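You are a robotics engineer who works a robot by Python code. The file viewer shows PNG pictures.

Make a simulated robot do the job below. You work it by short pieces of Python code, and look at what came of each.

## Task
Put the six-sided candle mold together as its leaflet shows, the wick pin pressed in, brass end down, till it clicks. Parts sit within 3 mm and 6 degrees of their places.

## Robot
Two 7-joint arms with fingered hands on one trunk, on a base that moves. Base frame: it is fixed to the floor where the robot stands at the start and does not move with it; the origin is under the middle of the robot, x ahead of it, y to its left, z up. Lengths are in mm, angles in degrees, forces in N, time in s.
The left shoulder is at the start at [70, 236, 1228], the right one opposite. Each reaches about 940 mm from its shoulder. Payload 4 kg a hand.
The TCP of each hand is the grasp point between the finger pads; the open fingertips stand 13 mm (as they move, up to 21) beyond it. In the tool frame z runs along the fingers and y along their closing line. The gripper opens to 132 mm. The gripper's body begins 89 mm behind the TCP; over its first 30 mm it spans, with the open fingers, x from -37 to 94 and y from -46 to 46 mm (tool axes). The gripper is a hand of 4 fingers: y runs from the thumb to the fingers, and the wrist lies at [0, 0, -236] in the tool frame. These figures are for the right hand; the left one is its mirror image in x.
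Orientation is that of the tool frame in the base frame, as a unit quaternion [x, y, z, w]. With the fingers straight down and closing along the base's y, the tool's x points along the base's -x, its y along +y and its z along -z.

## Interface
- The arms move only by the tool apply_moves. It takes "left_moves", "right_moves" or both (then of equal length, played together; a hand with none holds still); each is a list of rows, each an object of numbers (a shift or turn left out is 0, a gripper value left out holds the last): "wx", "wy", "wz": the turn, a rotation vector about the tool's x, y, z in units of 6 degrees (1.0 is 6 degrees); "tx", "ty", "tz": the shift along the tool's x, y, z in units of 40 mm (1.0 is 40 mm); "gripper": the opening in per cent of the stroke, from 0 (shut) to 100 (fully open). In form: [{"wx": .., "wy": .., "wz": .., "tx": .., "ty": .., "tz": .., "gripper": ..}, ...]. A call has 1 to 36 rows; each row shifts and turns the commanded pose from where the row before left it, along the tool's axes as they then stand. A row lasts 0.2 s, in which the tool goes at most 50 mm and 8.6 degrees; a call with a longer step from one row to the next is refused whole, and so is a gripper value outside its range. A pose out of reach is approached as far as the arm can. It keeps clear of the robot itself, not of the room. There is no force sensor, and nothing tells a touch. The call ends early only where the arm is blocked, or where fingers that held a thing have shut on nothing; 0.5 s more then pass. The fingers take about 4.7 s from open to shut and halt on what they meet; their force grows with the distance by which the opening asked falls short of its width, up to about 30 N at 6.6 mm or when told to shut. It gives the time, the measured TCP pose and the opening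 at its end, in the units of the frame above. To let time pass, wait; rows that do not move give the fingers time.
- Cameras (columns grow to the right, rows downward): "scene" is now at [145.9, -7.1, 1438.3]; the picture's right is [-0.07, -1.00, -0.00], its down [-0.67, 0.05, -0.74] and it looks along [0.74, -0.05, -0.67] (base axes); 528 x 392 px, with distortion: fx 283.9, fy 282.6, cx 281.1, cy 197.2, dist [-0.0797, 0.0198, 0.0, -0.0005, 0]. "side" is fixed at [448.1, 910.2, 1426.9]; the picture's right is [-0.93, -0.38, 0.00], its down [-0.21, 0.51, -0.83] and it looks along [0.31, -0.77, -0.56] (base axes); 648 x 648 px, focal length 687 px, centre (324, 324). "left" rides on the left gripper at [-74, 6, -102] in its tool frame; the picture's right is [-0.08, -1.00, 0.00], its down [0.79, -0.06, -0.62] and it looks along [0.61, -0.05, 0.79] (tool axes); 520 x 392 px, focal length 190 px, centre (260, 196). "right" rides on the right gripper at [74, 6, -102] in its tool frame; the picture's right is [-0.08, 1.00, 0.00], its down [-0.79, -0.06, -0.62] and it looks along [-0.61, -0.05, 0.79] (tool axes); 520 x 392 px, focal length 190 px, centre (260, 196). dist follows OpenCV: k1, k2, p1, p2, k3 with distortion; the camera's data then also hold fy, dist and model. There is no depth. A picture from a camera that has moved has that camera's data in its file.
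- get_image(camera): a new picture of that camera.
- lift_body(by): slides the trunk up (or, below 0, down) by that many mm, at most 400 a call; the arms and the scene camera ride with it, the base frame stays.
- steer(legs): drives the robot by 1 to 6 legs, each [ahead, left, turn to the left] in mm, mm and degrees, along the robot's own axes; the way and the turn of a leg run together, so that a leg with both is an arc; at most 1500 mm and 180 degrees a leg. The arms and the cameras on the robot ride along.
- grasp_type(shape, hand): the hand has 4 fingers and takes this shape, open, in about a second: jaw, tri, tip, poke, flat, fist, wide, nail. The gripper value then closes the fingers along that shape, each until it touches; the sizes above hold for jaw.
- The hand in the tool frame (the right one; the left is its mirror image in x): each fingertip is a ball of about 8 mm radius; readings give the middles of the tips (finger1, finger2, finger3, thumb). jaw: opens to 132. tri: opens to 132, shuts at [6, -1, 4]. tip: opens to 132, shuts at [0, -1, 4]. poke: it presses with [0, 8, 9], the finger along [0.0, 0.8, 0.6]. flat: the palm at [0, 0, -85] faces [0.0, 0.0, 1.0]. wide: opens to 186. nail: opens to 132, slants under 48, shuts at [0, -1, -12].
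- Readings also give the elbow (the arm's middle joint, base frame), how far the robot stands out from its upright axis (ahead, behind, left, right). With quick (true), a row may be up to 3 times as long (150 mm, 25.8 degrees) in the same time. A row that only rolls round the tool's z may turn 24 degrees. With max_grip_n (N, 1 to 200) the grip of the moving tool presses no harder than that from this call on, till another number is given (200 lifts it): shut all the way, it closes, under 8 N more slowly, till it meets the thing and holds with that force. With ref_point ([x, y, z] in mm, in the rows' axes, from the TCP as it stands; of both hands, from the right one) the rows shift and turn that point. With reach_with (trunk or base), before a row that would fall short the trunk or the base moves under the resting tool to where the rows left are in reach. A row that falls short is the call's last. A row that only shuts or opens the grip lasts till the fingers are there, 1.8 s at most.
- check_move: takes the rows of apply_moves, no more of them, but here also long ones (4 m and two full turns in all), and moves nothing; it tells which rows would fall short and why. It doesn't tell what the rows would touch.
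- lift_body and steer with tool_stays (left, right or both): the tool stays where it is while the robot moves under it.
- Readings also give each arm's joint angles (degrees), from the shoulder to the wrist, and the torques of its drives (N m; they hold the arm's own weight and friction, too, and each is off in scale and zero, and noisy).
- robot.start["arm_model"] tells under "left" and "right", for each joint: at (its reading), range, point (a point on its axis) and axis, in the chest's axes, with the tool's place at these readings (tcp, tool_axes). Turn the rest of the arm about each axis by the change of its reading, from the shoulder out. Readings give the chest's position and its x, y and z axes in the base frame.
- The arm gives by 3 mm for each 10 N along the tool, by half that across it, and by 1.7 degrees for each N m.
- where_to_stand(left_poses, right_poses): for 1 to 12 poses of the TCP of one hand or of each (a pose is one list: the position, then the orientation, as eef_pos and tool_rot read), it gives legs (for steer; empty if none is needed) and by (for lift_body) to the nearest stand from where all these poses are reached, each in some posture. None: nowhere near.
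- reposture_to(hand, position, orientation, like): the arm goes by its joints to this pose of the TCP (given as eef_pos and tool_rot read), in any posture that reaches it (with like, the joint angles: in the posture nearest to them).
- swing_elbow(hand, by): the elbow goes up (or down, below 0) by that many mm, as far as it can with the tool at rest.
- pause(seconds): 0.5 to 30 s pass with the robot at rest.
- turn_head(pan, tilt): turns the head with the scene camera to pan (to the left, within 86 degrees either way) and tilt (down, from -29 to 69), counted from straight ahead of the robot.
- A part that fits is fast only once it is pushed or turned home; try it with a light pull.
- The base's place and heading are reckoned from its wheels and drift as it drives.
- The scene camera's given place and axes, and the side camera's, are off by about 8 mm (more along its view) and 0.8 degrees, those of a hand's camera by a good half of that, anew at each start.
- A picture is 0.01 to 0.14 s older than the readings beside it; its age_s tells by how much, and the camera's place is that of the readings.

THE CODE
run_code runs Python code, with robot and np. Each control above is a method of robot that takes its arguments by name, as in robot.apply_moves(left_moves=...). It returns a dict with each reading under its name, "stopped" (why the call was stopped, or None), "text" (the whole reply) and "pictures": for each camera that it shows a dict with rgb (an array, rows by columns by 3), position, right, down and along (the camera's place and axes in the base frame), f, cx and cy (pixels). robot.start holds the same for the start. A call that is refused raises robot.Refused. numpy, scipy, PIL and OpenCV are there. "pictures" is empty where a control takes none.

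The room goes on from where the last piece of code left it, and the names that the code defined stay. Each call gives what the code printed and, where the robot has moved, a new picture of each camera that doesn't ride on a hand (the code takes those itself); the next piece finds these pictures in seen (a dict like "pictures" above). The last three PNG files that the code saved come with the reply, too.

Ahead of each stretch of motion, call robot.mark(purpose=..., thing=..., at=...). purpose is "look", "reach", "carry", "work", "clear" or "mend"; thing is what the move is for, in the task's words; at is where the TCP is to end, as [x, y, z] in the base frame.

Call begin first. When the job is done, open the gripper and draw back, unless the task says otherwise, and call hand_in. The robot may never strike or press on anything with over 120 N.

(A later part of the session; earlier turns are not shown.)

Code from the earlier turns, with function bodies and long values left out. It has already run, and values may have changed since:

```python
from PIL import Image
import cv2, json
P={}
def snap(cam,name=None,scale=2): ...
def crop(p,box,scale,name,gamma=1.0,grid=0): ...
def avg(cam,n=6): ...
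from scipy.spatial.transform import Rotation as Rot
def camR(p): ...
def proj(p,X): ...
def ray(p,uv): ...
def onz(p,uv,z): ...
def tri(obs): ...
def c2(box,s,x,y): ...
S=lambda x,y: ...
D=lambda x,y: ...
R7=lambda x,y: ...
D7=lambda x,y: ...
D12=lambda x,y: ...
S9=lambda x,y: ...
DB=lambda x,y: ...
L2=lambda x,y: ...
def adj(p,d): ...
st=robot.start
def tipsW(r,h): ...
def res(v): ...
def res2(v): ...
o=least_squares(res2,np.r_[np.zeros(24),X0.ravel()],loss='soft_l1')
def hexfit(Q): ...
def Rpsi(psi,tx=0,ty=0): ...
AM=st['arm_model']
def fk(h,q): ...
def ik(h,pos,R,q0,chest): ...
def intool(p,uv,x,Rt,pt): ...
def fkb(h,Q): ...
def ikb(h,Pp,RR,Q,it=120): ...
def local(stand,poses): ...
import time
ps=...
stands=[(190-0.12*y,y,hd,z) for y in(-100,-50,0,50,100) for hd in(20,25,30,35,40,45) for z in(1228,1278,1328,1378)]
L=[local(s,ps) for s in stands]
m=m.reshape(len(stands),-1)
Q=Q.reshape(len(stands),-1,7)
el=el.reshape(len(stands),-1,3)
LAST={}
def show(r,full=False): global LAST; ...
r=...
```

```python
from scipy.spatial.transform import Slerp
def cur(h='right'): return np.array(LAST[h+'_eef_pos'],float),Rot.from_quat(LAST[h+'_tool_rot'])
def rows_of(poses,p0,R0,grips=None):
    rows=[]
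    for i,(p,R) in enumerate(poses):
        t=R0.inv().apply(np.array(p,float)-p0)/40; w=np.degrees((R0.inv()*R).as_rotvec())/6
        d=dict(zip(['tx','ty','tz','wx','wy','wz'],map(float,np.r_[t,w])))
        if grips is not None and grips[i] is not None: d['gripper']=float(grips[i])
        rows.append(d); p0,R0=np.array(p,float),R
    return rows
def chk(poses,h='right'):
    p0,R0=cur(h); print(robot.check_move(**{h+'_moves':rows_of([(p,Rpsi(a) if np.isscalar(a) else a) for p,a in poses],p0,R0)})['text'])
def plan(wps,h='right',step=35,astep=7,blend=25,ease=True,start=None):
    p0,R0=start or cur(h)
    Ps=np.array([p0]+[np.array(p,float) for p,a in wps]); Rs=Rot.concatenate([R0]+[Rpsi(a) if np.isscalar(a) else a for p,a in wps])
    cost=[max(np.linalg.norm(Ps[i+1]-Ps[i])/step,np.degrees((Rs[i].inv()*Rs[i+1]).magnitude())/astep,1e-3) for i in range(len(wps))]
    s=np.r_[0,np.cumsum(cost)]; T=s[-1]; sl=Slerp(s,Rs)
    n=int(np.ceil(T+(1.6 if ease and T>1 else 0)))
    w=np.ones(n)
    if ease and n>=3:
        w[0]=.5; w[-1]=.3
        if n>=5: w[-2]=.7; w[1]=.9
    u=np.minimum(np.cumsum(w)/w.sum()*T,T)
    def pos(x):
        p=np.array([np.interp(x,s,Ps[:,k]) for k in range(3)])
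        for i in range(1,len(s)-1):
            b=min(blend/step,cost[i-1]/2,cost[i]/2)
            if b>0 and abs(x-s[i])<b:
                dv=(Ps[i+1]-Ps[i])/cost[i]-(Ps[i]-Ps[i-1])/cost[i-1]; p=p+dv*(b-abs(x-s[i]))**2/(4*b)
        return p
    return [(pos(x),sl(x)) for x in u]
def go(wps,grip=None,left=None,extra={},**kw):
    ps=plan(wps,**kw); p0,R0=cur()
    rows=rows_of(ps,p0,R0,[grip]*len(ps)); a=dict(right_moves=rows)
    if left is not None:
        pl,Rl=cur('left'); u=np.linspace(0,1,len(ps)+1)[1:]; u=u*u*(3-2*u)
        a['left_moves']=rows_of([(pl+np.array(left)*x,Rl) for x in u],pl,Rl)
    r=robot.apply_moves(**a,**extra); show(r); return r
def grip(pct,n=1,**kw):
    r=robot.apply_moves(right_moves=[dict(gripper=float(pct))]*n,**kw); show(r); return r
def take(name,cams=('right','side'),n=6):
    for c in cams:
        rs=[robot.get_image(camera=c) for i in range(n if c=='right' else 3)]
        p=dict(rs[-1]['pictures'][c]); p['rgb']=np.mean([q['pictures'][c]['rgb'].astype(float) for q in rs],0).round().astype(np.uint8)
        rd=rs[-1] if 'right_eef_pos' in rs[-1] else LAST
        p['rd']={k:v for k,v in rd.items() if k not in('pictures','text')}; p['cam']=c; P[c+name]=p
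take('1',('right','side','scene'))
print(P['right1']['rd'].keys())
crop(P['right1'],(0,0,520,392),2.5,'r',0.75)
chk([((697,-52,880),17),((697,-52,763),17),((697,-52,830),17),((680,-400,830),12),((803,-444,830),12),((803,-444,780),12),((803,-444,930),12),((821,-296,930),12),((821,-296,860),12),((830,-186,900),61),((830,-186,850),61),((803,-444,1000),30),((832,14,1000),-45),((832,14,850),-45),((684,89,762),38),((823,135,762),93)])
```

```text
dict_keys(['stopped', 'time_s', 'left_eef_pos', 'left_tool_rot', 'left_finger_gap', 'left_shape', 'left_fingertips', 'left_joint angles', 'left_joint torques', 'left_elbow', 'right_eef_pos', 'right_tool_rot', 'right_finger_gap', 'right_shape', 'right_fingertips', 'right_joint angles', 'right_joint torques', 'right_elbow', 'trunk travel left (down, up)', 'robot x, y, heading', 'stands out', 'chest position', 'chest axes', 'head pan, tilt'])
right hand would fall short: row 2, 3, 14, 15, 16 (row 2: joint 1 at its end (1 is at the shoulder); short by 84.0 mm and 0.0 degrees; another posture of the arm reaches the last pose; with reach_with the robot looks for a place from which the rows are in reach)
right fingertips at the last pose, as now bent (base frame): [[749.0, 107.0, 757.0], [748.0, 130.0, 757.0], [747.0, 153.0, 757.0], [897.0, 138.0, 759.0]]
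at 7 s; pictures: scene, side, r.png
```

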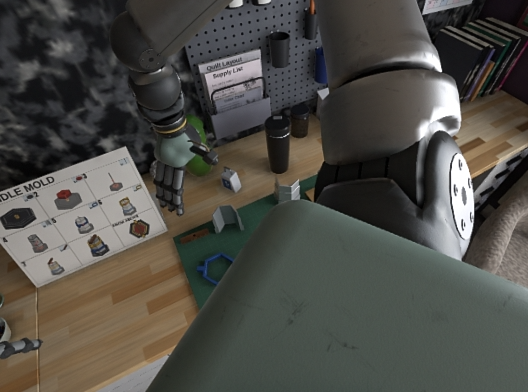

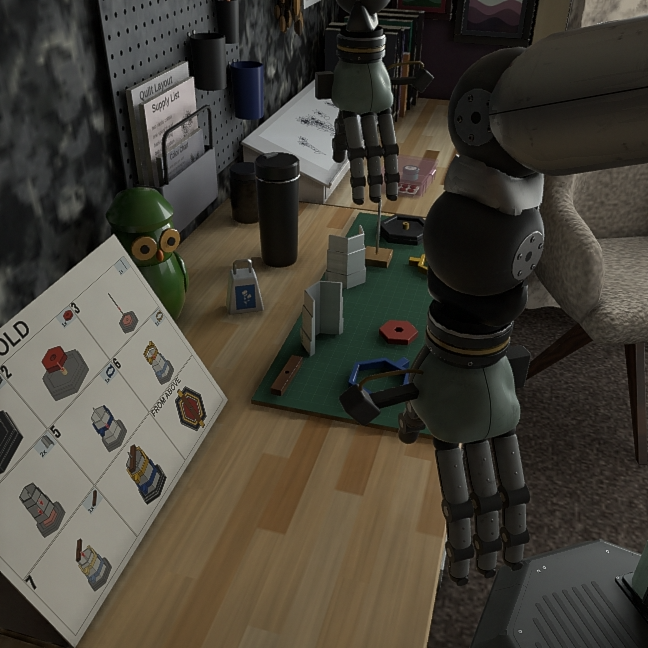

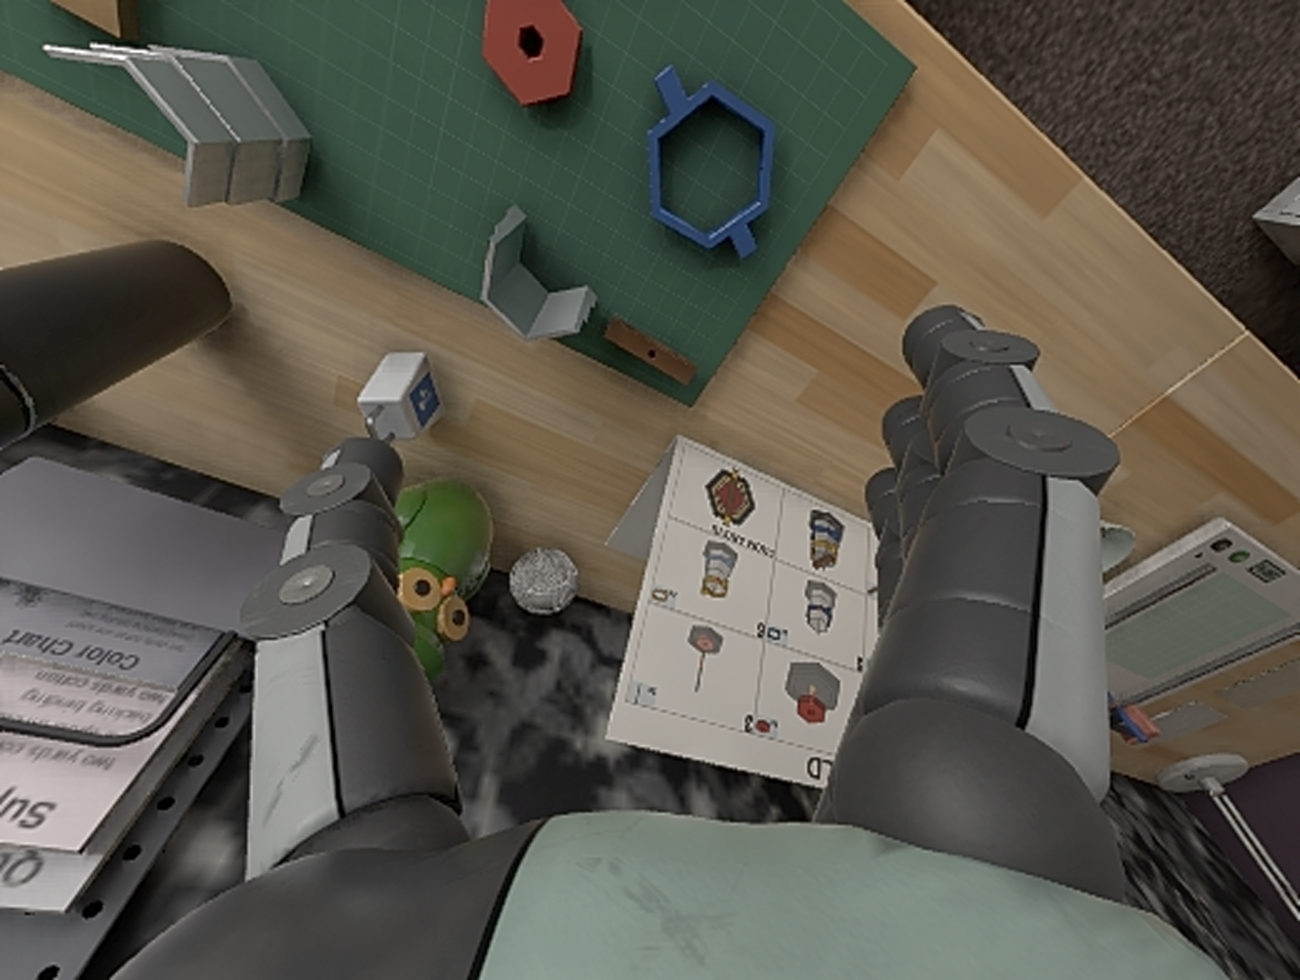

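```python
def chestT(): return np.array(LAST['chest position']),np.array(LAST['chest axes']).T
print(chestT()[1])
Rc=Rot.from_euler('z',40.4,degrees=True).as_matrix(); pc=np.array(LAST['chest position'])
q0=np.array(LAST['right_joint angles'])
print(Rc@fk('right',q0)[0]+pc)
def ikw(p,R,q0):
    Q,m,el=ikb('right',(Rc.T@(np.array(p)-pc))[None],(Rc.T@R.as_matrix())[None],np.array([q0]),200); return Q[0],m[0],Rc@el[0]+pc
for tgt in [(690,-50,940),(690,-50,900)]:
    q1,m,el=ikw(tgt,Rpsi(17),[75,60,-110,97,-60,0,50]); print(q1,m,el)
    for u in np.linspace(0,1,11):
        p,R,pts=fk('right',q0+(q1-q0)*u); print((Rc@p+pc).round(0),(Rc@R)[:,2],(Rc@pts[3]+pc).round(0))
```

```text
[[ 0.76 -0.65  0.  ]
 [ 0.65  0.76  0.  ]
 [-0.    0.    1.  ]]
[ 742.52   74.38 1086.9 ]
[  92.02   82.21 -115.16  128.11  -71.35  -13.67   66.97] 12.649832637383767 [ 671.23 -314.99 1347.16]
[ 743.   74. 1087.] [ 0.  0. -1.] [ 681. -170. 1544.]
[ 788.    2. 1103.] [ 0.09 -0.01 -1.  ] [ 656. -227. 1551.]
[ 807.  -63. 1105.] [ 0.13 -0.01 -0.99] [ 632. -279. 1543.]
[ 804. -112. 1090.] [ 0.14  0.   -0.99] [ 612. -323. 1519.]
[ 789. -138. 1063.] [ 0.11  0.03 -0.99] [ 599. -355. 1486.]
[ 766. -141. 1029.] [ 0.07  0.06 -1.  ] [ 594. -375. 1447.]
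[ 742. -127.  997.] [ 0.02  0.09 -1.  ] [ 599. -382. 1409.]
[ 719. -103.  970.] [-0.02  0.11 -0.99] [ 611. -376. 1376.]
[700. -77. 952.] [-0.04  0.1  -0.99] [ 629. -361. 1353.]
[689. -58. 942.] [-0.04  0.06 -1.  ] [ 651. -340. 1343.]
[690. -50. 940.] [-0.  0. -1.] [ 671. -315. 1347.]
[  80.4    80.07 -110.58  123.87  -65.35  -17.48   63.64] 18.650036857915353 [ 676.9  -305.96 1332.18]
[ 743.   74. 1087.] [ 0.  0. -1.] [ 681. -170. 1544.]
[ 789.    5. 1098.] [ 0.09  0.   -1.  ] [ 659. -225. 1548.]
[ 810.  -58. 1096.] [ 0.13 -0.   -0.99] [ 638. -275. 1538.]
[ 811. -106. 1079.] [ 0.14  0.01 -0.99] [ 620. -318. 1515.]
[ 798. -134. 1049.] [ 0.12  0.03 -0.99] [ 609. -349. 1482.]
[ 776. -141. 1012.] [ 0.08  0.06 -1.  ] [ 604. -368. 1444.]
[ 752. -130.  976.] [ 0.04  0.08 -1.  ] [ 608. -375. 1406.]
[ 727. -108.  945.] [-0.    0.09 -1.  ] [ 619. -370. 1372.]
[707. -83. 922.] [-0.03  0.09 -1.  ] [ 636. -355. 1347.]
[693. -62. 907.] [-0.03  0.05 -1.  ] [ 656. -333. 1333.]
[690. -50. 900.] [-0.  0. -1.] [ 677. -306. 1332.]
at 7 s; pictures: none, as the robot has not moved
```

```python
robot.mark(purpose='reach',thing='red floor plate of the candle mold',at=[697,-52,763])
r=robot.reposture_to(hand='right',position=[698,-52,920],orientation=list(map(float,Rpsi(17).as_quat())),like=[82,81,-111,125,-67,-16,64]); show(r)
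take('2',('right','side','scene'))
crop(P['right2'],(0,0,520,392),2.5,'r',0.75)
```

```text
stopped: None t 12.7
 pos [697.8, -52.2, 920.2] psi,ry,rx [16.91  0.   -0.  ] gap 131.9 
 q [84.2, 82.2, -110.1, 125.5, -68.7, -15.5, 64.0] tq [8.75, 0.33, 6.65, 1.44, -0.06, 0.08, -0.04] 
 tips [[23.0, 74.0, 3.7], [0.5, 74.1, 4.4], [-23.2, 74.4, 4.7], [-0.8, -75.3, 3.9]] chest [190.3, 31.3, 1356.7]
at 13 s; pictures: scene, side, r.png
```

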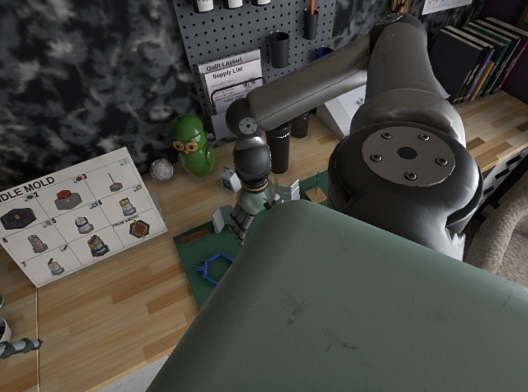

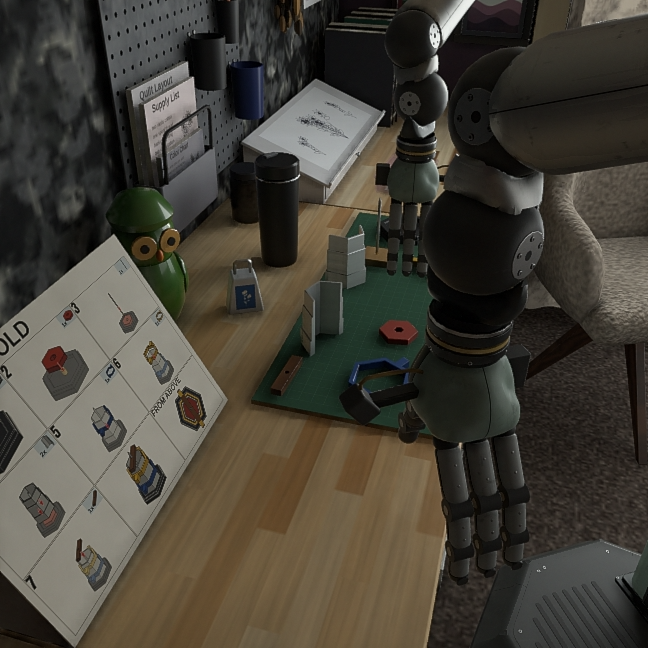

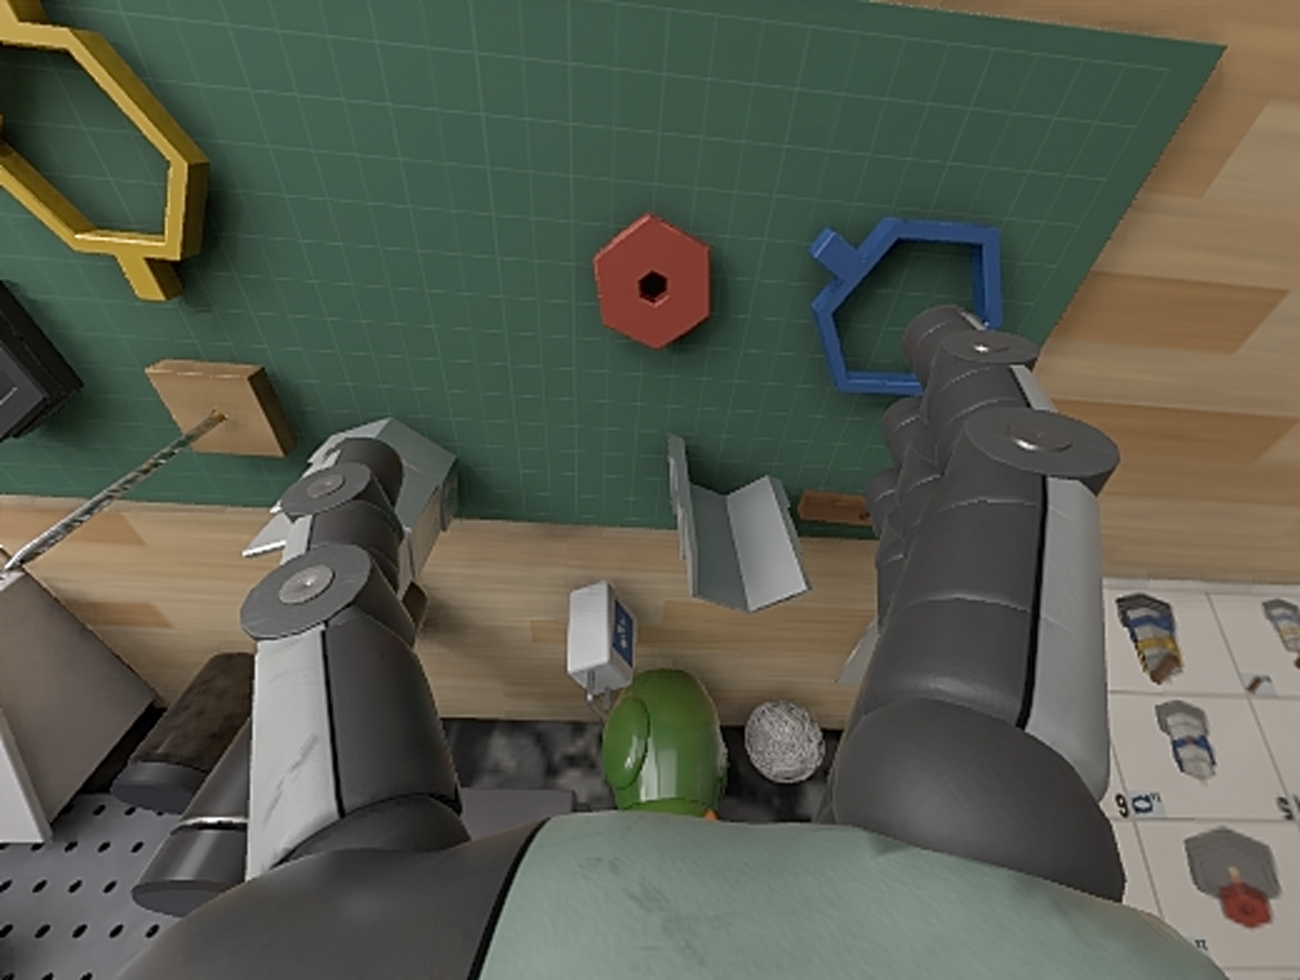

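```python
open('fitlib.py','w').write('''
from scipy.ndimage import map_coordinates, gaussian_filter
from scipy.sparse import lil_matrix
C30=np.cos(np.pi/6)
def hexv(a,ks=range(6)):
    an=np.radians(-90+60*np.array(list(ks))); return np.c_[np.cos(an),np.sin(an)]*a/C30
def circ(r,n=16):
    an=np.arange(n)*2*np.pi/n; return np.c_[np.cos(an),np.sin(an)]*r*1.013
def rect(x0,x1,y0,y1): return np.array([[x0,y0],[x1,y0],[x1,y1],[x0,y1]],float)
def loop(v,z,closed=True):
    a=np.c_[v,np.full(len(v),z)]; e=np.stack([a,np.roll(a,-1,0)],1); return e if closed else e[:-1]
def verts(v,z0,z1): return np.stack([np.c_[v,np.full(len(v),z0)],np.c_[v,np.full(len(v),z1)]],1)
def prism(v,z0,z1): return [loop(v,z0),loop(v,z1),verts(v,z0,z1)]
def ringsol(ai,ao,z0,z1,n=6):
    i=hexv(ai,range(7));o=hexv(ao,range(7)); return [(np.array([i[k],o[k],o[k+1],i[k+1]]),z0,z1) for k in range(n)]
def sil(r,z0,z1,c):
    d=np.hypot(c[0],c[1]); a=np.arctan2(c[1],c[0]); b=np.arccos(min(r/d,1))
    return verts(np.array([[np.cos(a+b),np.sin(a+b)],[np.cos(a-b),np.sin(a-b)]])*r,z0,z1)
def model(kind,g,c,solid=False):
    if kind=='red':
        if solid: return ringsol(g['r_i'],g['r_a'],0,g['r_h'])
        E=prism(hexv(g['r_a']),0,g['r_h'])+[loop(hexv(g['r_i']),g['r_h']),loop(hexv(g['r_i']),0)]
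    elif kind in('blue','yel'):
        k=kind[0]; ai,ao,h,L,w=[g[k+'_'+s] for s in('i','o','h','L','w')]
        if solid: return ringsol(ai,ao,0,h)+[(rect(ao,L,-w,w),0,h),(rect(-L,-ao,-w,w),0,h)]
        o=hexv(ao); v=np.array([o[0],o[1],[ao,-w],[L,-w],[L,w],[ao,w],o[2],o[3],o[4],[-ao,w],[-L,w],[-L,-w],[-ao,-w],o[5]])
        E=prism(v,0,h)+prism(hexv(ai),0,h)
    elif kind=='shell':
        ai=g['s_i']; A=[g['s_a1'],g['s_a2'],g['s_a3']]; H=[0,g['s_h1'],g['s_h2'],g['s_h3']]
        if solid: return sum([ringsol(ai,A[k],H[k],H[k+1],3) for k in range(3)],[])
        def hv(a):
            v=hexv(a,range(4)); e=g['s_g']; v[0]+=[e,e*.57735]; v[3]+=[e,-e*.57735]; return v
        vi=hv(ai); E=[loop(vi,0,False),loop(vi,H[3],False),verts(vi,0,H[3]),loop(hv(A[0]),0,False)]
        for k in range(3): E+=[loop(hv(A[k]),H[k+1],False),verts(hv(A[k]),H[k],H[k+1])]
        for j in(0,3): E+=[loop(np.array([vi[j],hv(A[0])[j]]),0,False),loop(np.array([vi[j],hv(A[2])[j]]),H[3],False)]
    elif kind=='base':
        if solid: return [(hexv(g['B_a']),0,g['B_f'])]+ringsol(g['B_i'],g['B_o'],g['B_f'],g['B_h'])+[(circ(g['B_r']*.97),g['B_f'],g['B_p'])]
        E=prism(hexv(g['B_a']),0,g['B_f'])+[loop(hexv(g['B_o']),g['B_h']),verts(hexv(g['B_o']),g['B_f'],g['B_h'])]+prism(hexv(g['B_i']),g['B_f'],g['B_h'])+[loop(circ(g['B_r']),g['B_p']),loop(circ(g['B_r']),g['B_f']),loop(circ(g['B_q']),g['B_p']),sil(g['B_r'],g['B_f'],g['B_p'],c)]
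    elif kind=='bar':
        v=rect(-g['w_L'],g['w_L'],-g['w_w'],g['w_w'])
        if solid: return [(v,0,g['w_h'])]
        E=prism(v,0,g['w_h'])+[loop(circ(g['w_r']),g['w_h'])]
    elif kind=='blk':
        v=rect(-g['k_w'],g['k_w'],-g['k_w'],g['k_w'])
        if solid: return [(v,0,g['k_h'])]
        E=prism(v,0,g['k_h'])
    elif kind=='pin':
        if solid: return [(circ(g['p_r']*.97,8),0,g['p_L'])]
        E=[sil(g['p_r'],0,g['p_L']-6,c)]
    elif kind=='mat':
        if solid: return []
        E=[loop(rect(-g['m_w'],g['m_w'],-g['m_L'],g['m_L']),0)]
    return np.concatenate(E)
PK=['x','y','z','a','b','c']
def setpose(g,n,p,yaw,a=0,b=0):
    for k,v in zip(PK,[*p,a,b,yaw]): g[n+'.'+k]=float(v)
def rotv(v): return Rot.from_rotvec(np.radians(v))
def toolpose(im,g):
    p=P[im]; R=Rot.from_matrix(camR(p)@MR.T); t=p['position']-R.apply(MT)
    d=[g.get(im+'.'+k,0) for k in PK]; return t+d[:3],rotv(d[3:])*R
def getcam(im,g):
    p=P[im]; q=dict(p)
    if im.startswith('right'):
        t,R=toolpose(im,g); d=[g['he.'+k] for k in PK]
        q['position']=t+R.apply(MT+d[:3]); q['right'],q['down'],q['along']=((R*rotv(d[3:])).as_matrix()@MR).T; q['f']=p['f']+g['he.f']
        return q
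    n='side' if im.startswith('side') else im
    return adj(p,np.array([g.get(n+'.'+k,0) for k in PK]))
def objpose(n,g,im=None):
    v=[g[n+'.'+k] for k in PK]; R=rotv([v[3],v[4],0])*rotv([0,0,v[5]]); p=np.array(v[:3])
    if n.startswith('h_'):
        t,Rt=toolpose('right'+im.replace('right','').replace('side','').replace('scene',''),g); Rh=Rt*Rot.from_quat([0,1,0,0]).inv(); return t+Rh.apply(p),Rh*R
    return p+[0,0,g['zm']],R
KIND={}; VIEW={}; MASK={}
def fingerpts(tip,thumb):
    s=-1 if thumb else 1; y=s*tip[1]; d=np.array([y,tip[2]-FD]); b=np.array(FB); v=d-b; L=min(np.linalg.norm(v),FL1+FL2-1e-3); v=v/np.linalg.norm(v)
    a=(FL1**2-FL2**2+L*L)/(2*L); m=b+v*a+np.array([v[1],-v[0]])*np.sqrt(FL1**2-a*a)
    return np.array([[tip[0],s*q[0],q[1]] for q in [(y,tip[2]),d,m,b]])
def handmask(im,g):
    p=P[im]; cam=getcam(im,g); m=np.zeros(p['rgb'].shape[:2],np.uint8); rd=p['rd']
    for h in (['right'] if im.startswith('right') else ['right','left']):
        t=np.array(rd[h+'_eef_pos']); R=Rot.from_quat(rd[h+'_tool_rot']); B=[]
        for i,tip in enumerate(rd[h+'_fingertips']):
            f=fingerpts(tip,i==3)
            for k,(ra,rb) in enumerate([(9,10.5),(10.5,13),(13,15)]):
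                for u in np.linspace(0,1,8): B.append((f[k]+(f[k+1]-f[k])*u,ra+(rb-ra)*u))
        if not im.startswith('right'):
            B+=[(np.array([0,0,z]),56) for z in range(-110,-330,-20)]+[(np.array([x*(1 if h=='right' else -1),0,-115]),27) for x in(50,65,80)]
        for c,r in B:
            W=R.apply(c+SPH*r)+t; W=W[(W-cam['position'])@cam['along']>5]
            if len(W)>3: cv2.fillConvexPoly(m,cv2.convexHull(proj(cam,W).clip(-3000,3000).round().astype(np.int32)),1)
    if im.startswith('right'): m[322:]=1
    for poly in MASK.get(im,[]): cv2.fillPoly(m,[np.int32(poly)],1)
    return m
SPH=Rot.random(120,random_state=0).apply([0,0,1])
def visible(X,C,im,g):
    vis=np.ones(len(X),bool)
    for n in VIEW[im]:
        p,R=objpose(n,g,im); x=R.inv().apply(X-p); c=R.inv().apply(C-p); d=c-x; d/=np.linalg.norm(d,axis=1,keepdims=True)
        for v,z0,z1 in model(KIND[n],g,c,True):
            e=np.roll(v,-1,0)-v; N=np.c_[e[:,1],-e[:,0],np.zeros(len(v))]; N/=np.linalg.norm(N,axis=1,keepdims=True)+1e-12; D=(N[:,:2]*v).sum(1)
            N=np.r_[N,[[0,0,1],[0,0,-1]]]; D=np.r_[D,z1,-z0]
            den=d@N.T; t=(D-x@N.T)/np.where(np.abs(den)<1e-9,1e-9,den)
            t0=np.where(den<0,t,-1e9).max(1).clip(0); t1=np.where(den>=0,t,1e9).min(1)
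            vis&=~(t1-t0>0.15)
    return vis
def samples(im,g,sp=2.0):
    cam=getcam(im,g); m=handmask(im,g); out={}
    for n in VIEW[im]:
        p,R=objpose(n,g,im); E=model(KIND[n],g,R.inv().apply(cam['position']-p)); W=(R.apply(E.reshape(-1,3))+p).reshape(-1,2,3)
        dist=np.linalg.norm(W.mean(1)-cam['position'],axis=1); u=proj(cam,W.reshape(-1,3)).reshape(-1,2,2)
        ln=np.linalg.norm(u[:,1]-u[:,0],axis=1).clip(0,500)
        k=np.maximum((ln/(sp*(3 if n=='mat' else 1))).astype(int),1); idx=np.repeat(np.arange(len(E)),k); t=np.concatenate([(np.arange(j)+1)/(j+1) for j in k])
        X=W[idx,0]+(W[idx,1]-W[idx,0])*t[:,None]; uv=proj(cam,X); tg=proj(cam,X+(W[idx,1]-W[idx,0])*1e-3)-uv; tg/=np.linalg.norm(tg,axis=1,keepdims=True)+1e-12
        ok=((X-cam['position'])@cam['along']>20)&(uv[:,0]>3)&(uv[:,1]>3)&(uv[:,0]<m.shape[1]-4)&(uv[:,1]<m.shape[0]-4)
        ok[ok]&=m[uv[ok,1].round().astype(int),uv[ok,0].round().astype(int)]==0
        if ok.any(): ok[ok]&=visible(X[ok],cam['position'],im,g)
        if ok.any(): out[n]=dict(idx=idx[ok],t=t[ok],uv=uv[ok],n=np.c_[-tg[ok,1],tg[ok,0]])
    return out
def measure(im,g,rng,objs=None):
    p=P[im]
    if 'spl' not in p:
        from scipy.ndimage import spline_filter
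        a=255*(p['rgb']/255.)**.75; p['spl']=[spline_filter(gaussian_filter(a[...,k],.5)) for k in range(3)]
    S=samples(im,g); s=np.arange(-rng-.5,rng+.51,.125); out={}
    for n,d in S.items():
        if objs and n not in objs: continue
        tg=np.c_[d['n'][:,1],-d['n'][:,0]]; pr=0
        for o in(-.8,0,.8):
            q=d['uv'][:,None]+d['n'][:,None]*s[None,:,None]+o*tg[:,None]
            pr=pr+np.stack([map_coordinates(c,[q[...,1],q[...,0]],order=3,prefilter=False,mode='nearest') for c in p['spl']],-1)/3
        gr=np.linalg.norm(np.gradient(pr,.125,axis=1),axis=2)
        pk=np.zeros_like(gr,bool); pk[:,2:-2]=(gr[:,2:-2]>=gr[:,1:-3])&(gr[:,2:-2]>gr[:,3:-1])
        sc_=gr*pk*np.exp(-.5*(s/(rng*.7))**2); j=sc_.argmax(1); a=gr[np.arange(len(j)),j]*(sc_.max(1)>0); ok=a>6
        if ok.any(): out[n]=dict(idx=d['idx'][ok],t=d['t'][ok],n=d['n'][ok],m=(d['uv']+d['n']*s[j][:,None])[ok],w=np.minimum(a[ok]/30,1))
    return out
def resid(im,n,d,g,cam):
    p,R=objpose(n,g,im); E=model(KIND[n],g,R.inv().apply(cam['position']-p))[d['idx']]
    X=R.apply(E[:,0]+(E[:,1]-E[:,0])*d['t'][:,None])+p
    return ((proj(cam,X)-d['m'])*d['n']).sum(1)
PRE={'r':'red','b':'blue','y':'yel','s':'shell','B':'base','w':'bar','k':'blk','p':'pin','m':'mat'}
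PRIOR={}
def fit(g,ims,free,rngs=(3,2,1.5,1.2,1.2),objs=None,verbose=True,extra=None):
    g=dict(g); fr=[]
    for f in free:
        if ':' in f: a,b=f.split(':'); fr+=[a+'.'+k for k in b]
        elif f.endswith('_'): fr+=[k for k in g if k.startswith(f)]
        else: fr.append(f)
    for k in fr: g.setdefault(k,0.)
    pri=np.array([PRIOR.get(k,(0,.35 if k[-1] in'xyz' else .07) if k.startswith('right') else (g[k],3 if k[1]=='_' and '.' not in k else 20)) for k in fr],float)
    for rng in rngs:
        M={im:measure(im,g,rng,objs) for im in ims}; blocks=[(im,n,d) for im in ims for n,d in M[im].items()]
        cams={im:getcam(im,g) for im in ims}; r0=[resid(im,n,d,g,cams[im]) for im,n,d in blocks]; off=np.r_[0,np.cumsum([len(r) for r in r0])]
        J=np.zeros((off[-1],len(fr))); e0=extra(g) if extra else np.zeros(0); Je=np.zeros((len(e0),len(fr)))
        for j,k in enumerate(fr):
            g2=dict(g); g2[k]+=1e-3; o=k.split('.')[0]; c2_={}
            if extra: Je[:,j]=(extra(g2)-e0)/1e-3
            for b,(im,n,d) in enumerate(blocks):
                camdep=(o=='he' and im.startswith('right')) or o==im or (o=='side' and im.startswith('side'))
                if camdep or o==n or k=='zm' or ('.' not in k and PRE.get(k[0])==KIND[n]) or (n.startswith('h_') and o.startswith('right')):
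                    if camdep and im not in c2_: c2_[im]=getcam(im,g2)
                    J[off[b]:off[b+1],j]=(resid(im,n,d,g2,c2_.get(im,cams[im]))-r0[b])/1e-3
        r=np.concatenate(r0); w0=np.concatenate([d['w'] for _,_,d in blocks]); x=np.array([g[k] for k in fr]); dx=np.zeros(len(fr))
        for it in range(8):
            e=r+J@dx; w=w0/(1+(e/(.3*rng))**2)/1.0**2
            A=J.T@(J*w[:,None])+np.diag(1/pri[:,1]**2)+Je.T@Je; dx=-np.linalg.solve(A,J.T@(w*r)+(x-pri[:,0])/pri[:,1]**2+Je.T@e0)
        for k,v in zip(fr,x+dx): g[k]=float(v)
    if verbose:
        sd_=np.sqrt(np.diag(np.linalg.inv(A))); e=r+J@dx; last=None; s=''
        for k,v in zip(fr,sd_):
            o=k.split('.')[0] if '.' in k else k[0]
            s+=('\\n' if o!=last else '')+' %s=%.2f(%.2f)'%(k if o!=last or '.' not in k else k.split('.')[1],g[k],v); last=o
        print(s)
        print({im:(sum(len(r0[b]) for b in range(len(blocks)) if blocks[b][0]==im),round(float(np.median(np.abs(np.concatenate([e[off[b]:off[b+1]] for b in range(len(blocks)) if blocks[b][0]==im]+[[0]])))),2)) for im in ims})
    return g
def over(im,g,box,scale,name,gamma=.7,pts=None):
    x0,y0,x1,y1=box; a=255*(P[im]['rgb'][y0:y1,x0:x1]/255.)**gamma
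    I=cv2.resize(a.astype(np.uint8),None,fx=scale,fy=scale,interpolation=cv2.INTER_CUBIC)
    for n,d in samples(im,g,6/scale).items():
        for u in d['uv']: cv2.circle(I,(int((u[0]-x0+.5)*scale),int((u[1]-y0+.5)*scale)),1,(255,0,255) if n.startswith('h_') else (0,255,255),-1)
    if pts is not None:
        for u in proj(getcam(im,g),pts): cv2.drawMarker(I,(int((u[0]-x0+.5)*scale),int((u[1]-y0+.5)*scale)),(255,255,0),0,9,1)
    Image.fromarray(I).save(name+'.png')
''')
exec(open('fitlib.py').read())
FD,FB,FL1,FL2=12.5,(33,-90),57,35
for k in ['right0','side0','scene0','left0']: P[k]['rd']=st
Ms=[];Ts=[]
for k in ['right0','right1','right2']:
    p=P[k]; R=Rot.from_quat(p['rd']['right_tool_rot']); Ms.append(R.inv().as_matrix()@camR(p)); Ts.append(R.inv().apply(p['position']-p['rd']['right_eef_pos'])); print(Ts[-1],Rot.from_matrix(Ms[-1]).as_rotvec(degrees=True))
MR=Rot.from_matrix(Ms).mean().as_matrix(); MT=np.mean(Ts,0)
G=dict(zm=750,r_a=29.5,r_i=7,r_h=11,b_i=37.7,b_o=45.1,b_h=13,b_L=67,b_w=6.8,y_i=35,y_o=42.5,y_h=13,y_L=66,y_w=6.8,s_i=30.5,s_a1=39.5,s_a2=36.5,s_a3=33.5,s_h1=30,s_h2=74,s_h3=104,s_g=0.2,B_a=54,B_o=52.5,B_i=42,B_f=11,B_h=20,B_r=6.5,B_q=3,B_p=24,w_L=46.5,w_w=9.2,w_h=11,w_r=3.5,k_w=28.5,k_h=15,p_r=2.8,p_L=135,m_w=148,m_L=360)
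for k,v in zip(PK,o.x[6:12]): G['side.'+k]=v; PRIOR['side.'+k]=(0,8 if k in 'xyz' else .8)
for k in PK: G['he.'+k]=0; PRIOR['he.'+k]=(0,3.5 if k in 'xyz' else .4); PRIOR['right0.'+k]=(0,{'x':5,'y':5,'z':1,'a':.15,'b':.15,'c':.6}[k]); PRIOR['right1.'+k]=(0,1 if k in 'xyz' else .15)
G['he.f']=0; PRIOR['he.f']=(0,1)
for n,kind,p,yaw in [('red','red',(697.5,-51.6,0),106.9),('blue','blue',(684.4,89.5,0),68.3),('yel','yel',(690.5,-315.4,0),6),('A','shell',(801.5,22.6,0),-14.9),('Bs','shell',(857.7,-202,0),151),('base','base',(802.8,-443.8,0),42.3),('bar','bar',(823.6,135,0),93.3),('blk','blk',(821.2,-297,0),7),('pin','pin',(821.2,-296,4),0),('mat','mat',(745.5,-169,0),6.9)]:
    KIND[n]=kind; setpose(G,n,p,yaw)
ALL0=list(KIND)
for im in ['side0','right0','right1','right2']: VIEW[im]=ALL0
over('right2',G,(0,0,520,300),2.5,'a'); over('right1',G,(0,0,400,200),3,'b'); over('side0',G,(245,180,485,440),4,'c')
```

```text
[  73.9     7.6  -100.98] [-28.87 -31.3   90.61]
[  74.11    6.6  -100.73] [-28.65 -31.36  90.55]
[  73.16    5.52 -100.8 ] [-29.26 -31.22  90.53]
at 13 s; pictures: a.png, b.png, c.png
```

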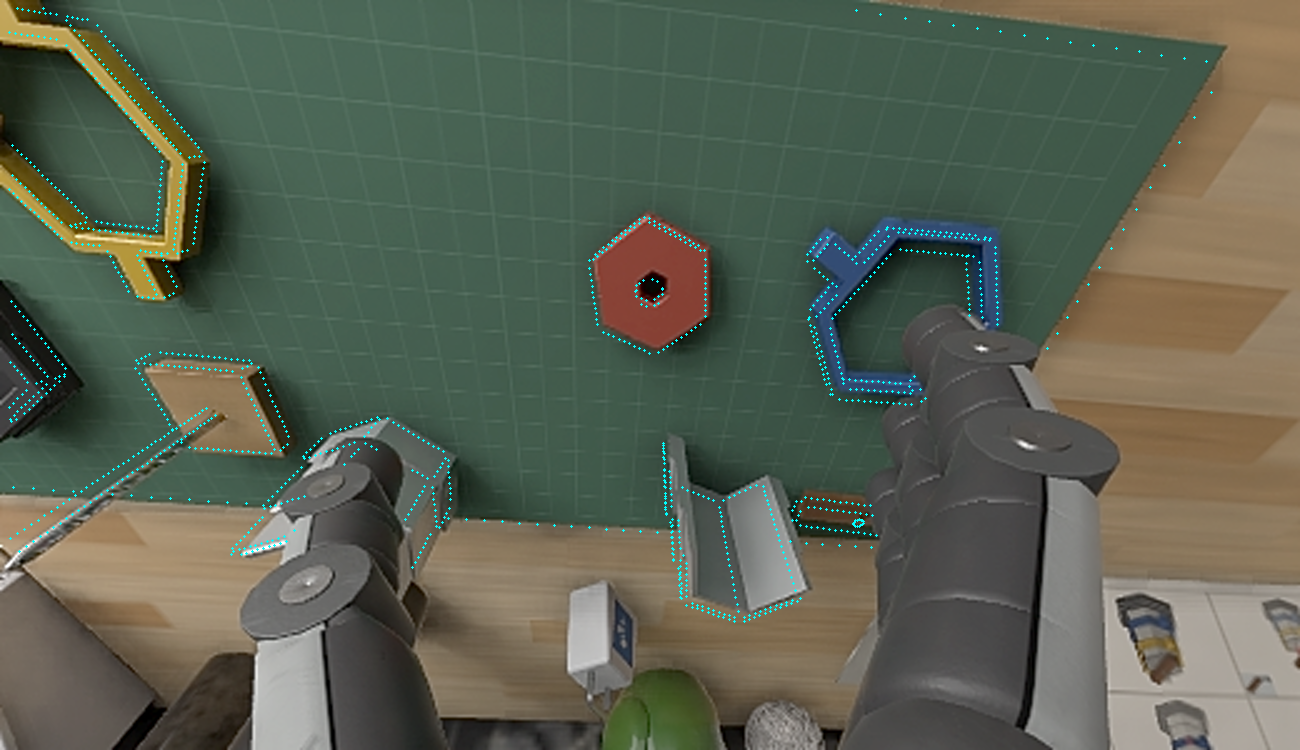

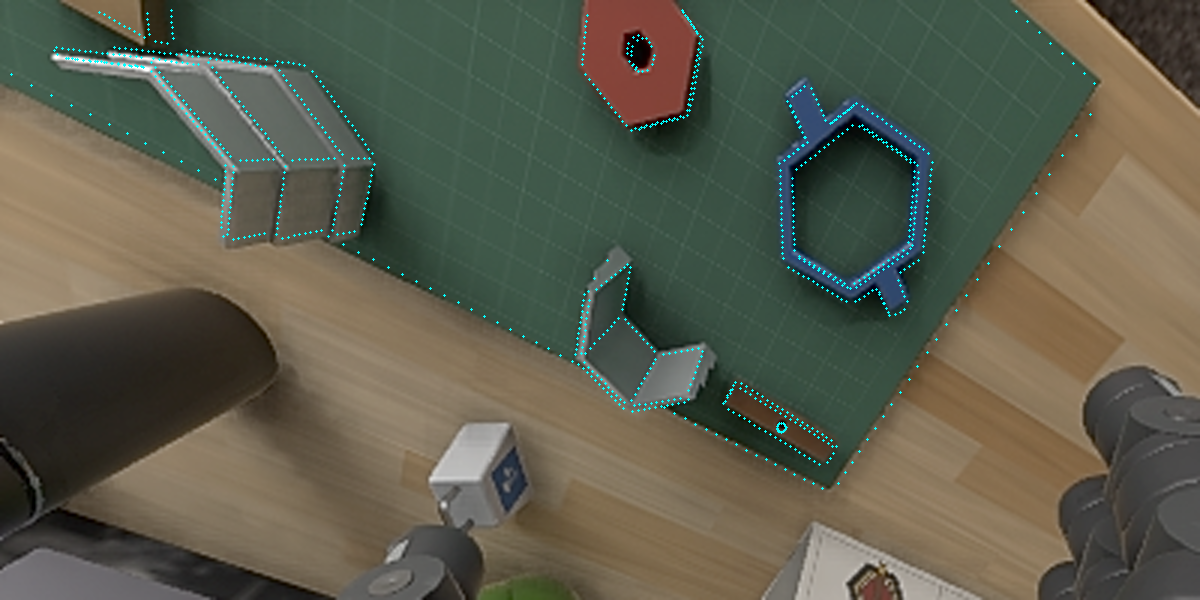

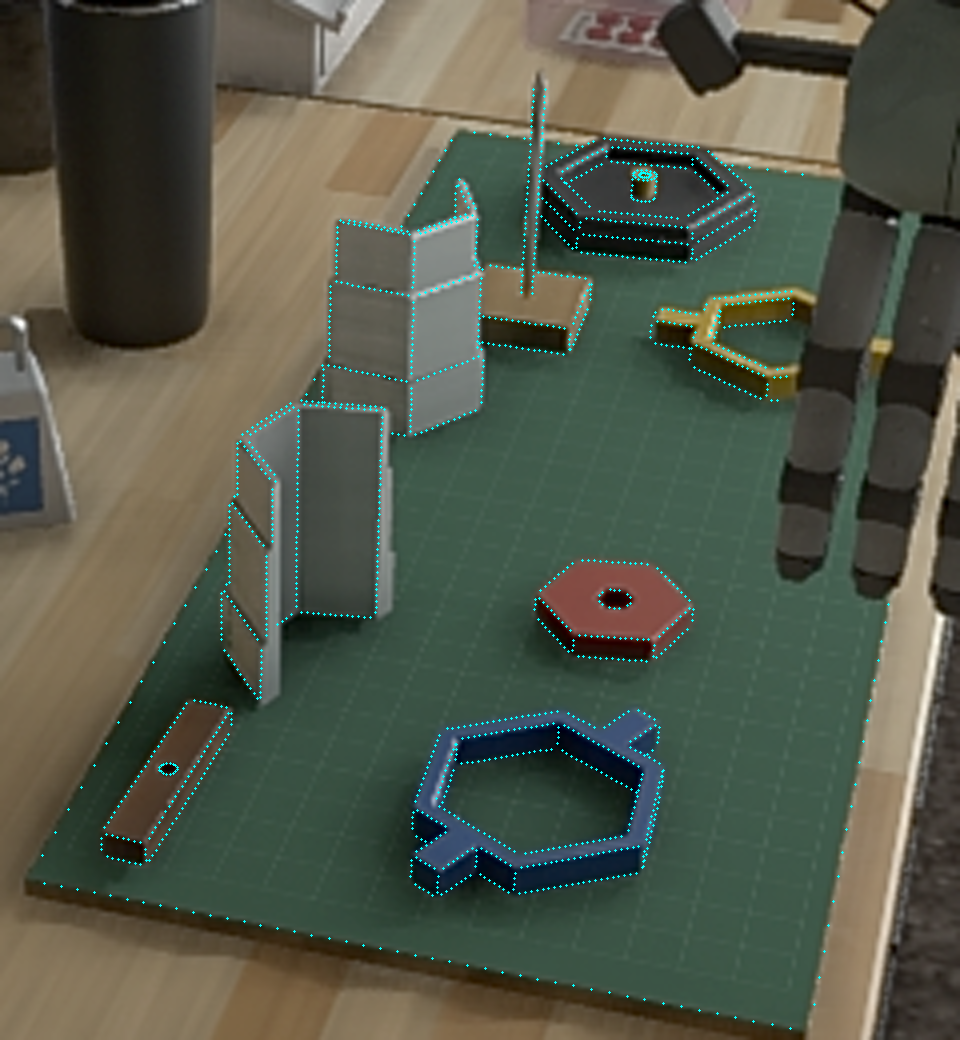

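```python
s=open('fitlib.py').read()
s=s.replace("        if solid: return sum([ringsol(ai,A[k],H[k],H[k+1],3) for k in range(3)],[])\n","")
s=s.replace("        vi=hv(ai); E=","        if solid: return [(np.array([hv(ai)[j],hv(A[k])[j],hv(A[k])[j+1],hv(ai)[j+1]]),H[k],H[k+1]) for k in range(3) for j in range(3)]\n        vi=hv(ai); E=")
s=s.replace("KIND={}; VIEW={}; MASK={}","").replace("PRIOR={}","")
open('fitlib.py','w').write(s); exec(s)
for k in PK: PRIOR['right2.'+k]=(0,.6 if k in 'xyz' else .15)
t=time.time()
ims=['side0','right0','right1','right2']
camfree=['he:xyzabc','side:xyzabc','zm']+[i+':xyzabc' for i in ims[1:]]
G1=fit(G,ims,camfree+['mat:xyc','m_'],rngs=(6,5,4,3),objs=['mat','red'])
G1=fit(G1,ims,camfree+[n+':xyc' for n in ALL0 if n!='pin']+['pin:xy','m_'],rngs=(2,1.5),verbose=False)
G1=fit(G1,ims,camfree+[n+':xyc' for n in ALL0 if n!='pin']+['pin:xyab','m_','r_','b_','y_','s_','B_','w_','k_','p_r'],rngs=(1.5,1.2,1.2,1,1))
print(time.time()-t)
over('right2',G1,(0,0,520,300),3,'a'); over('right1',G1,(0,0,400,200),4,'b'); over('side0',G1,(245,180,485,440),5,'c')
```

```text
he.x=0.26(0.98) y=-3.49(0.96) z=0.20(3.21) a=-0.55(0.15) b=-0.37(0.16) c=0.54(0.25)
 side.x=-9.72(4.52) y=8.92(3.18) z=1.78(4.35) a=-0.40(0.12) b=0.53(0.20) c=0.65(0.24)
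 zm=745.89(3.39)
 right0.x=2.68(1.88) y=0.79(2.29) z=0.14(0.91) a=-0.02(0.13) b=-0.06(0.13) c=0.59(0.18)
 right1.x=-0.26(0.81) y=0.51(0.79) z=-0.35(0.78) a=0.13(0.12) b=0.08(0.12) c=0.03(0.12)
 right2.x=-0.00(0.55) y=-0.33(0.55) z=0.07(0.54) a=-0.05(0.12) b=0.01(0.12) c=-0.14(0.12)
 mat.x=746.93(0.61) y=-168.45(0.81) c=7.09(0.24)
 m_w=150.09(0.46) m_L=360.64(1.11)
{'side0': (158, 0.12), 'right0': (94, 0.12), 'right1': (178, 0.15), 'right2': (200, 0.2)}

 he.x=-1.34(2.28) y=-1.44(2.28) z=0.17(3.19) a=-0.53(0.11) b=-0.35(0.12) c=0.52(0.27)
 side.x=-6.80(4.48) y=7.20(3.88) z=0.94(3.73) a=-0.43(0.06) b=0.64(0.11) c=0.65(0.27)
 zm=747.88(3.51)
 right0.x=3.69(1.86) y=1.31(1.96) z=0.11(0.85) a=0.03(0.12) b=-0.03(0.12) c=0.61(0.15)
 right1.x=-0.10(0.84) y=0.10(0.83) z=-0.39(0.70) a=0.10(0.11) b=0.04(0.11) c=-0.01(0.11)
 right2.x=0.02(0.56) y=-0.11(0.56) z=0.10(0.53) a=-0.05(0.10) b=0.01(0.11) c=-0.10(0.11)
 red.x=697.71(2.35) y=-49.15(2.37) c=106.21(0.76)
 blue.x=683.93(2.24) y=91.71(2.29) c=68.45(0.31)
 yel.x=693.44(2.93) y=-312.35(2.78) c=6.80(0.34)
 A.x=801.30(2.44) y=26.07(2.52) c=-14.47(0.34)
 Bs.x=859.69(2.87) y=-198.56(2.88) c=149.09(0.37)
 base.x=805.94(3.47) y=-439.12(3.25) c=41.07(0.64)
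 bar.x=823.77(2.47) y=138.40(2.60) c=93.67(0.55)
 blk.x=823.60(3.05) y=-293.12(2.98) c=7.19(0.63)
 mat.x=747.22(2.63) y=-165.94(2.62) c=7.12(0.27)
 pin.x=823.00(3.20) y=-292.20(3.20) a=0.13(0.89) b=0.20(0.76)
 m_w=149.24(0.60) m_L=359.14(1.39)
 r_a=29.23(0.17) r_i=7.32(0.22) r_h=11.15(0.43)
 b_i=37.88(0.19) b_o=45.06(0.21) b_h=13.06(0.28) b_L=66.79(0.43) b_w=6.94(0.19)
 y_i=35.05(0.19) y_o=41.95(0.21) y_h=13.57(0.24) y_L=63.39(0.49) y_w=6.76(0.25)
 s_i=29.91(0.23) s_a1=40.09(0.26) s_a2=37.18(0.24) s_a3=33.91(0.24) s_h1=29.19(0.51) s_h2=73.08(0.55) s_h3=104.11(0.47) s_g=0.03(0.32)
 B_a=54.60(0.44) B_o=52.74(0.41) B_i=40.20(0.56) B_f=13.15(0.49) B_h=19.99(0.47) B_r=6.83(0.54) B_q=2.25(0.71) B_p=24.20(0.63)
 w_L=46.05(0.51) w_w=9.41(0.22) w_h=11.23(0.48) w_r=3.23(0.36)
 k_w=27.99(0.21) k_h=15.39(0.45)
 p_r=2.92(0.12)
{'side0': (1336, 0.13), 'right0': (604, 0.13), 'right1': (1034, 0.13), 'right2': (1591, 0.13)}
3.8313517570495605
at 13 s; pictures: a.png, b.png, c.png
```

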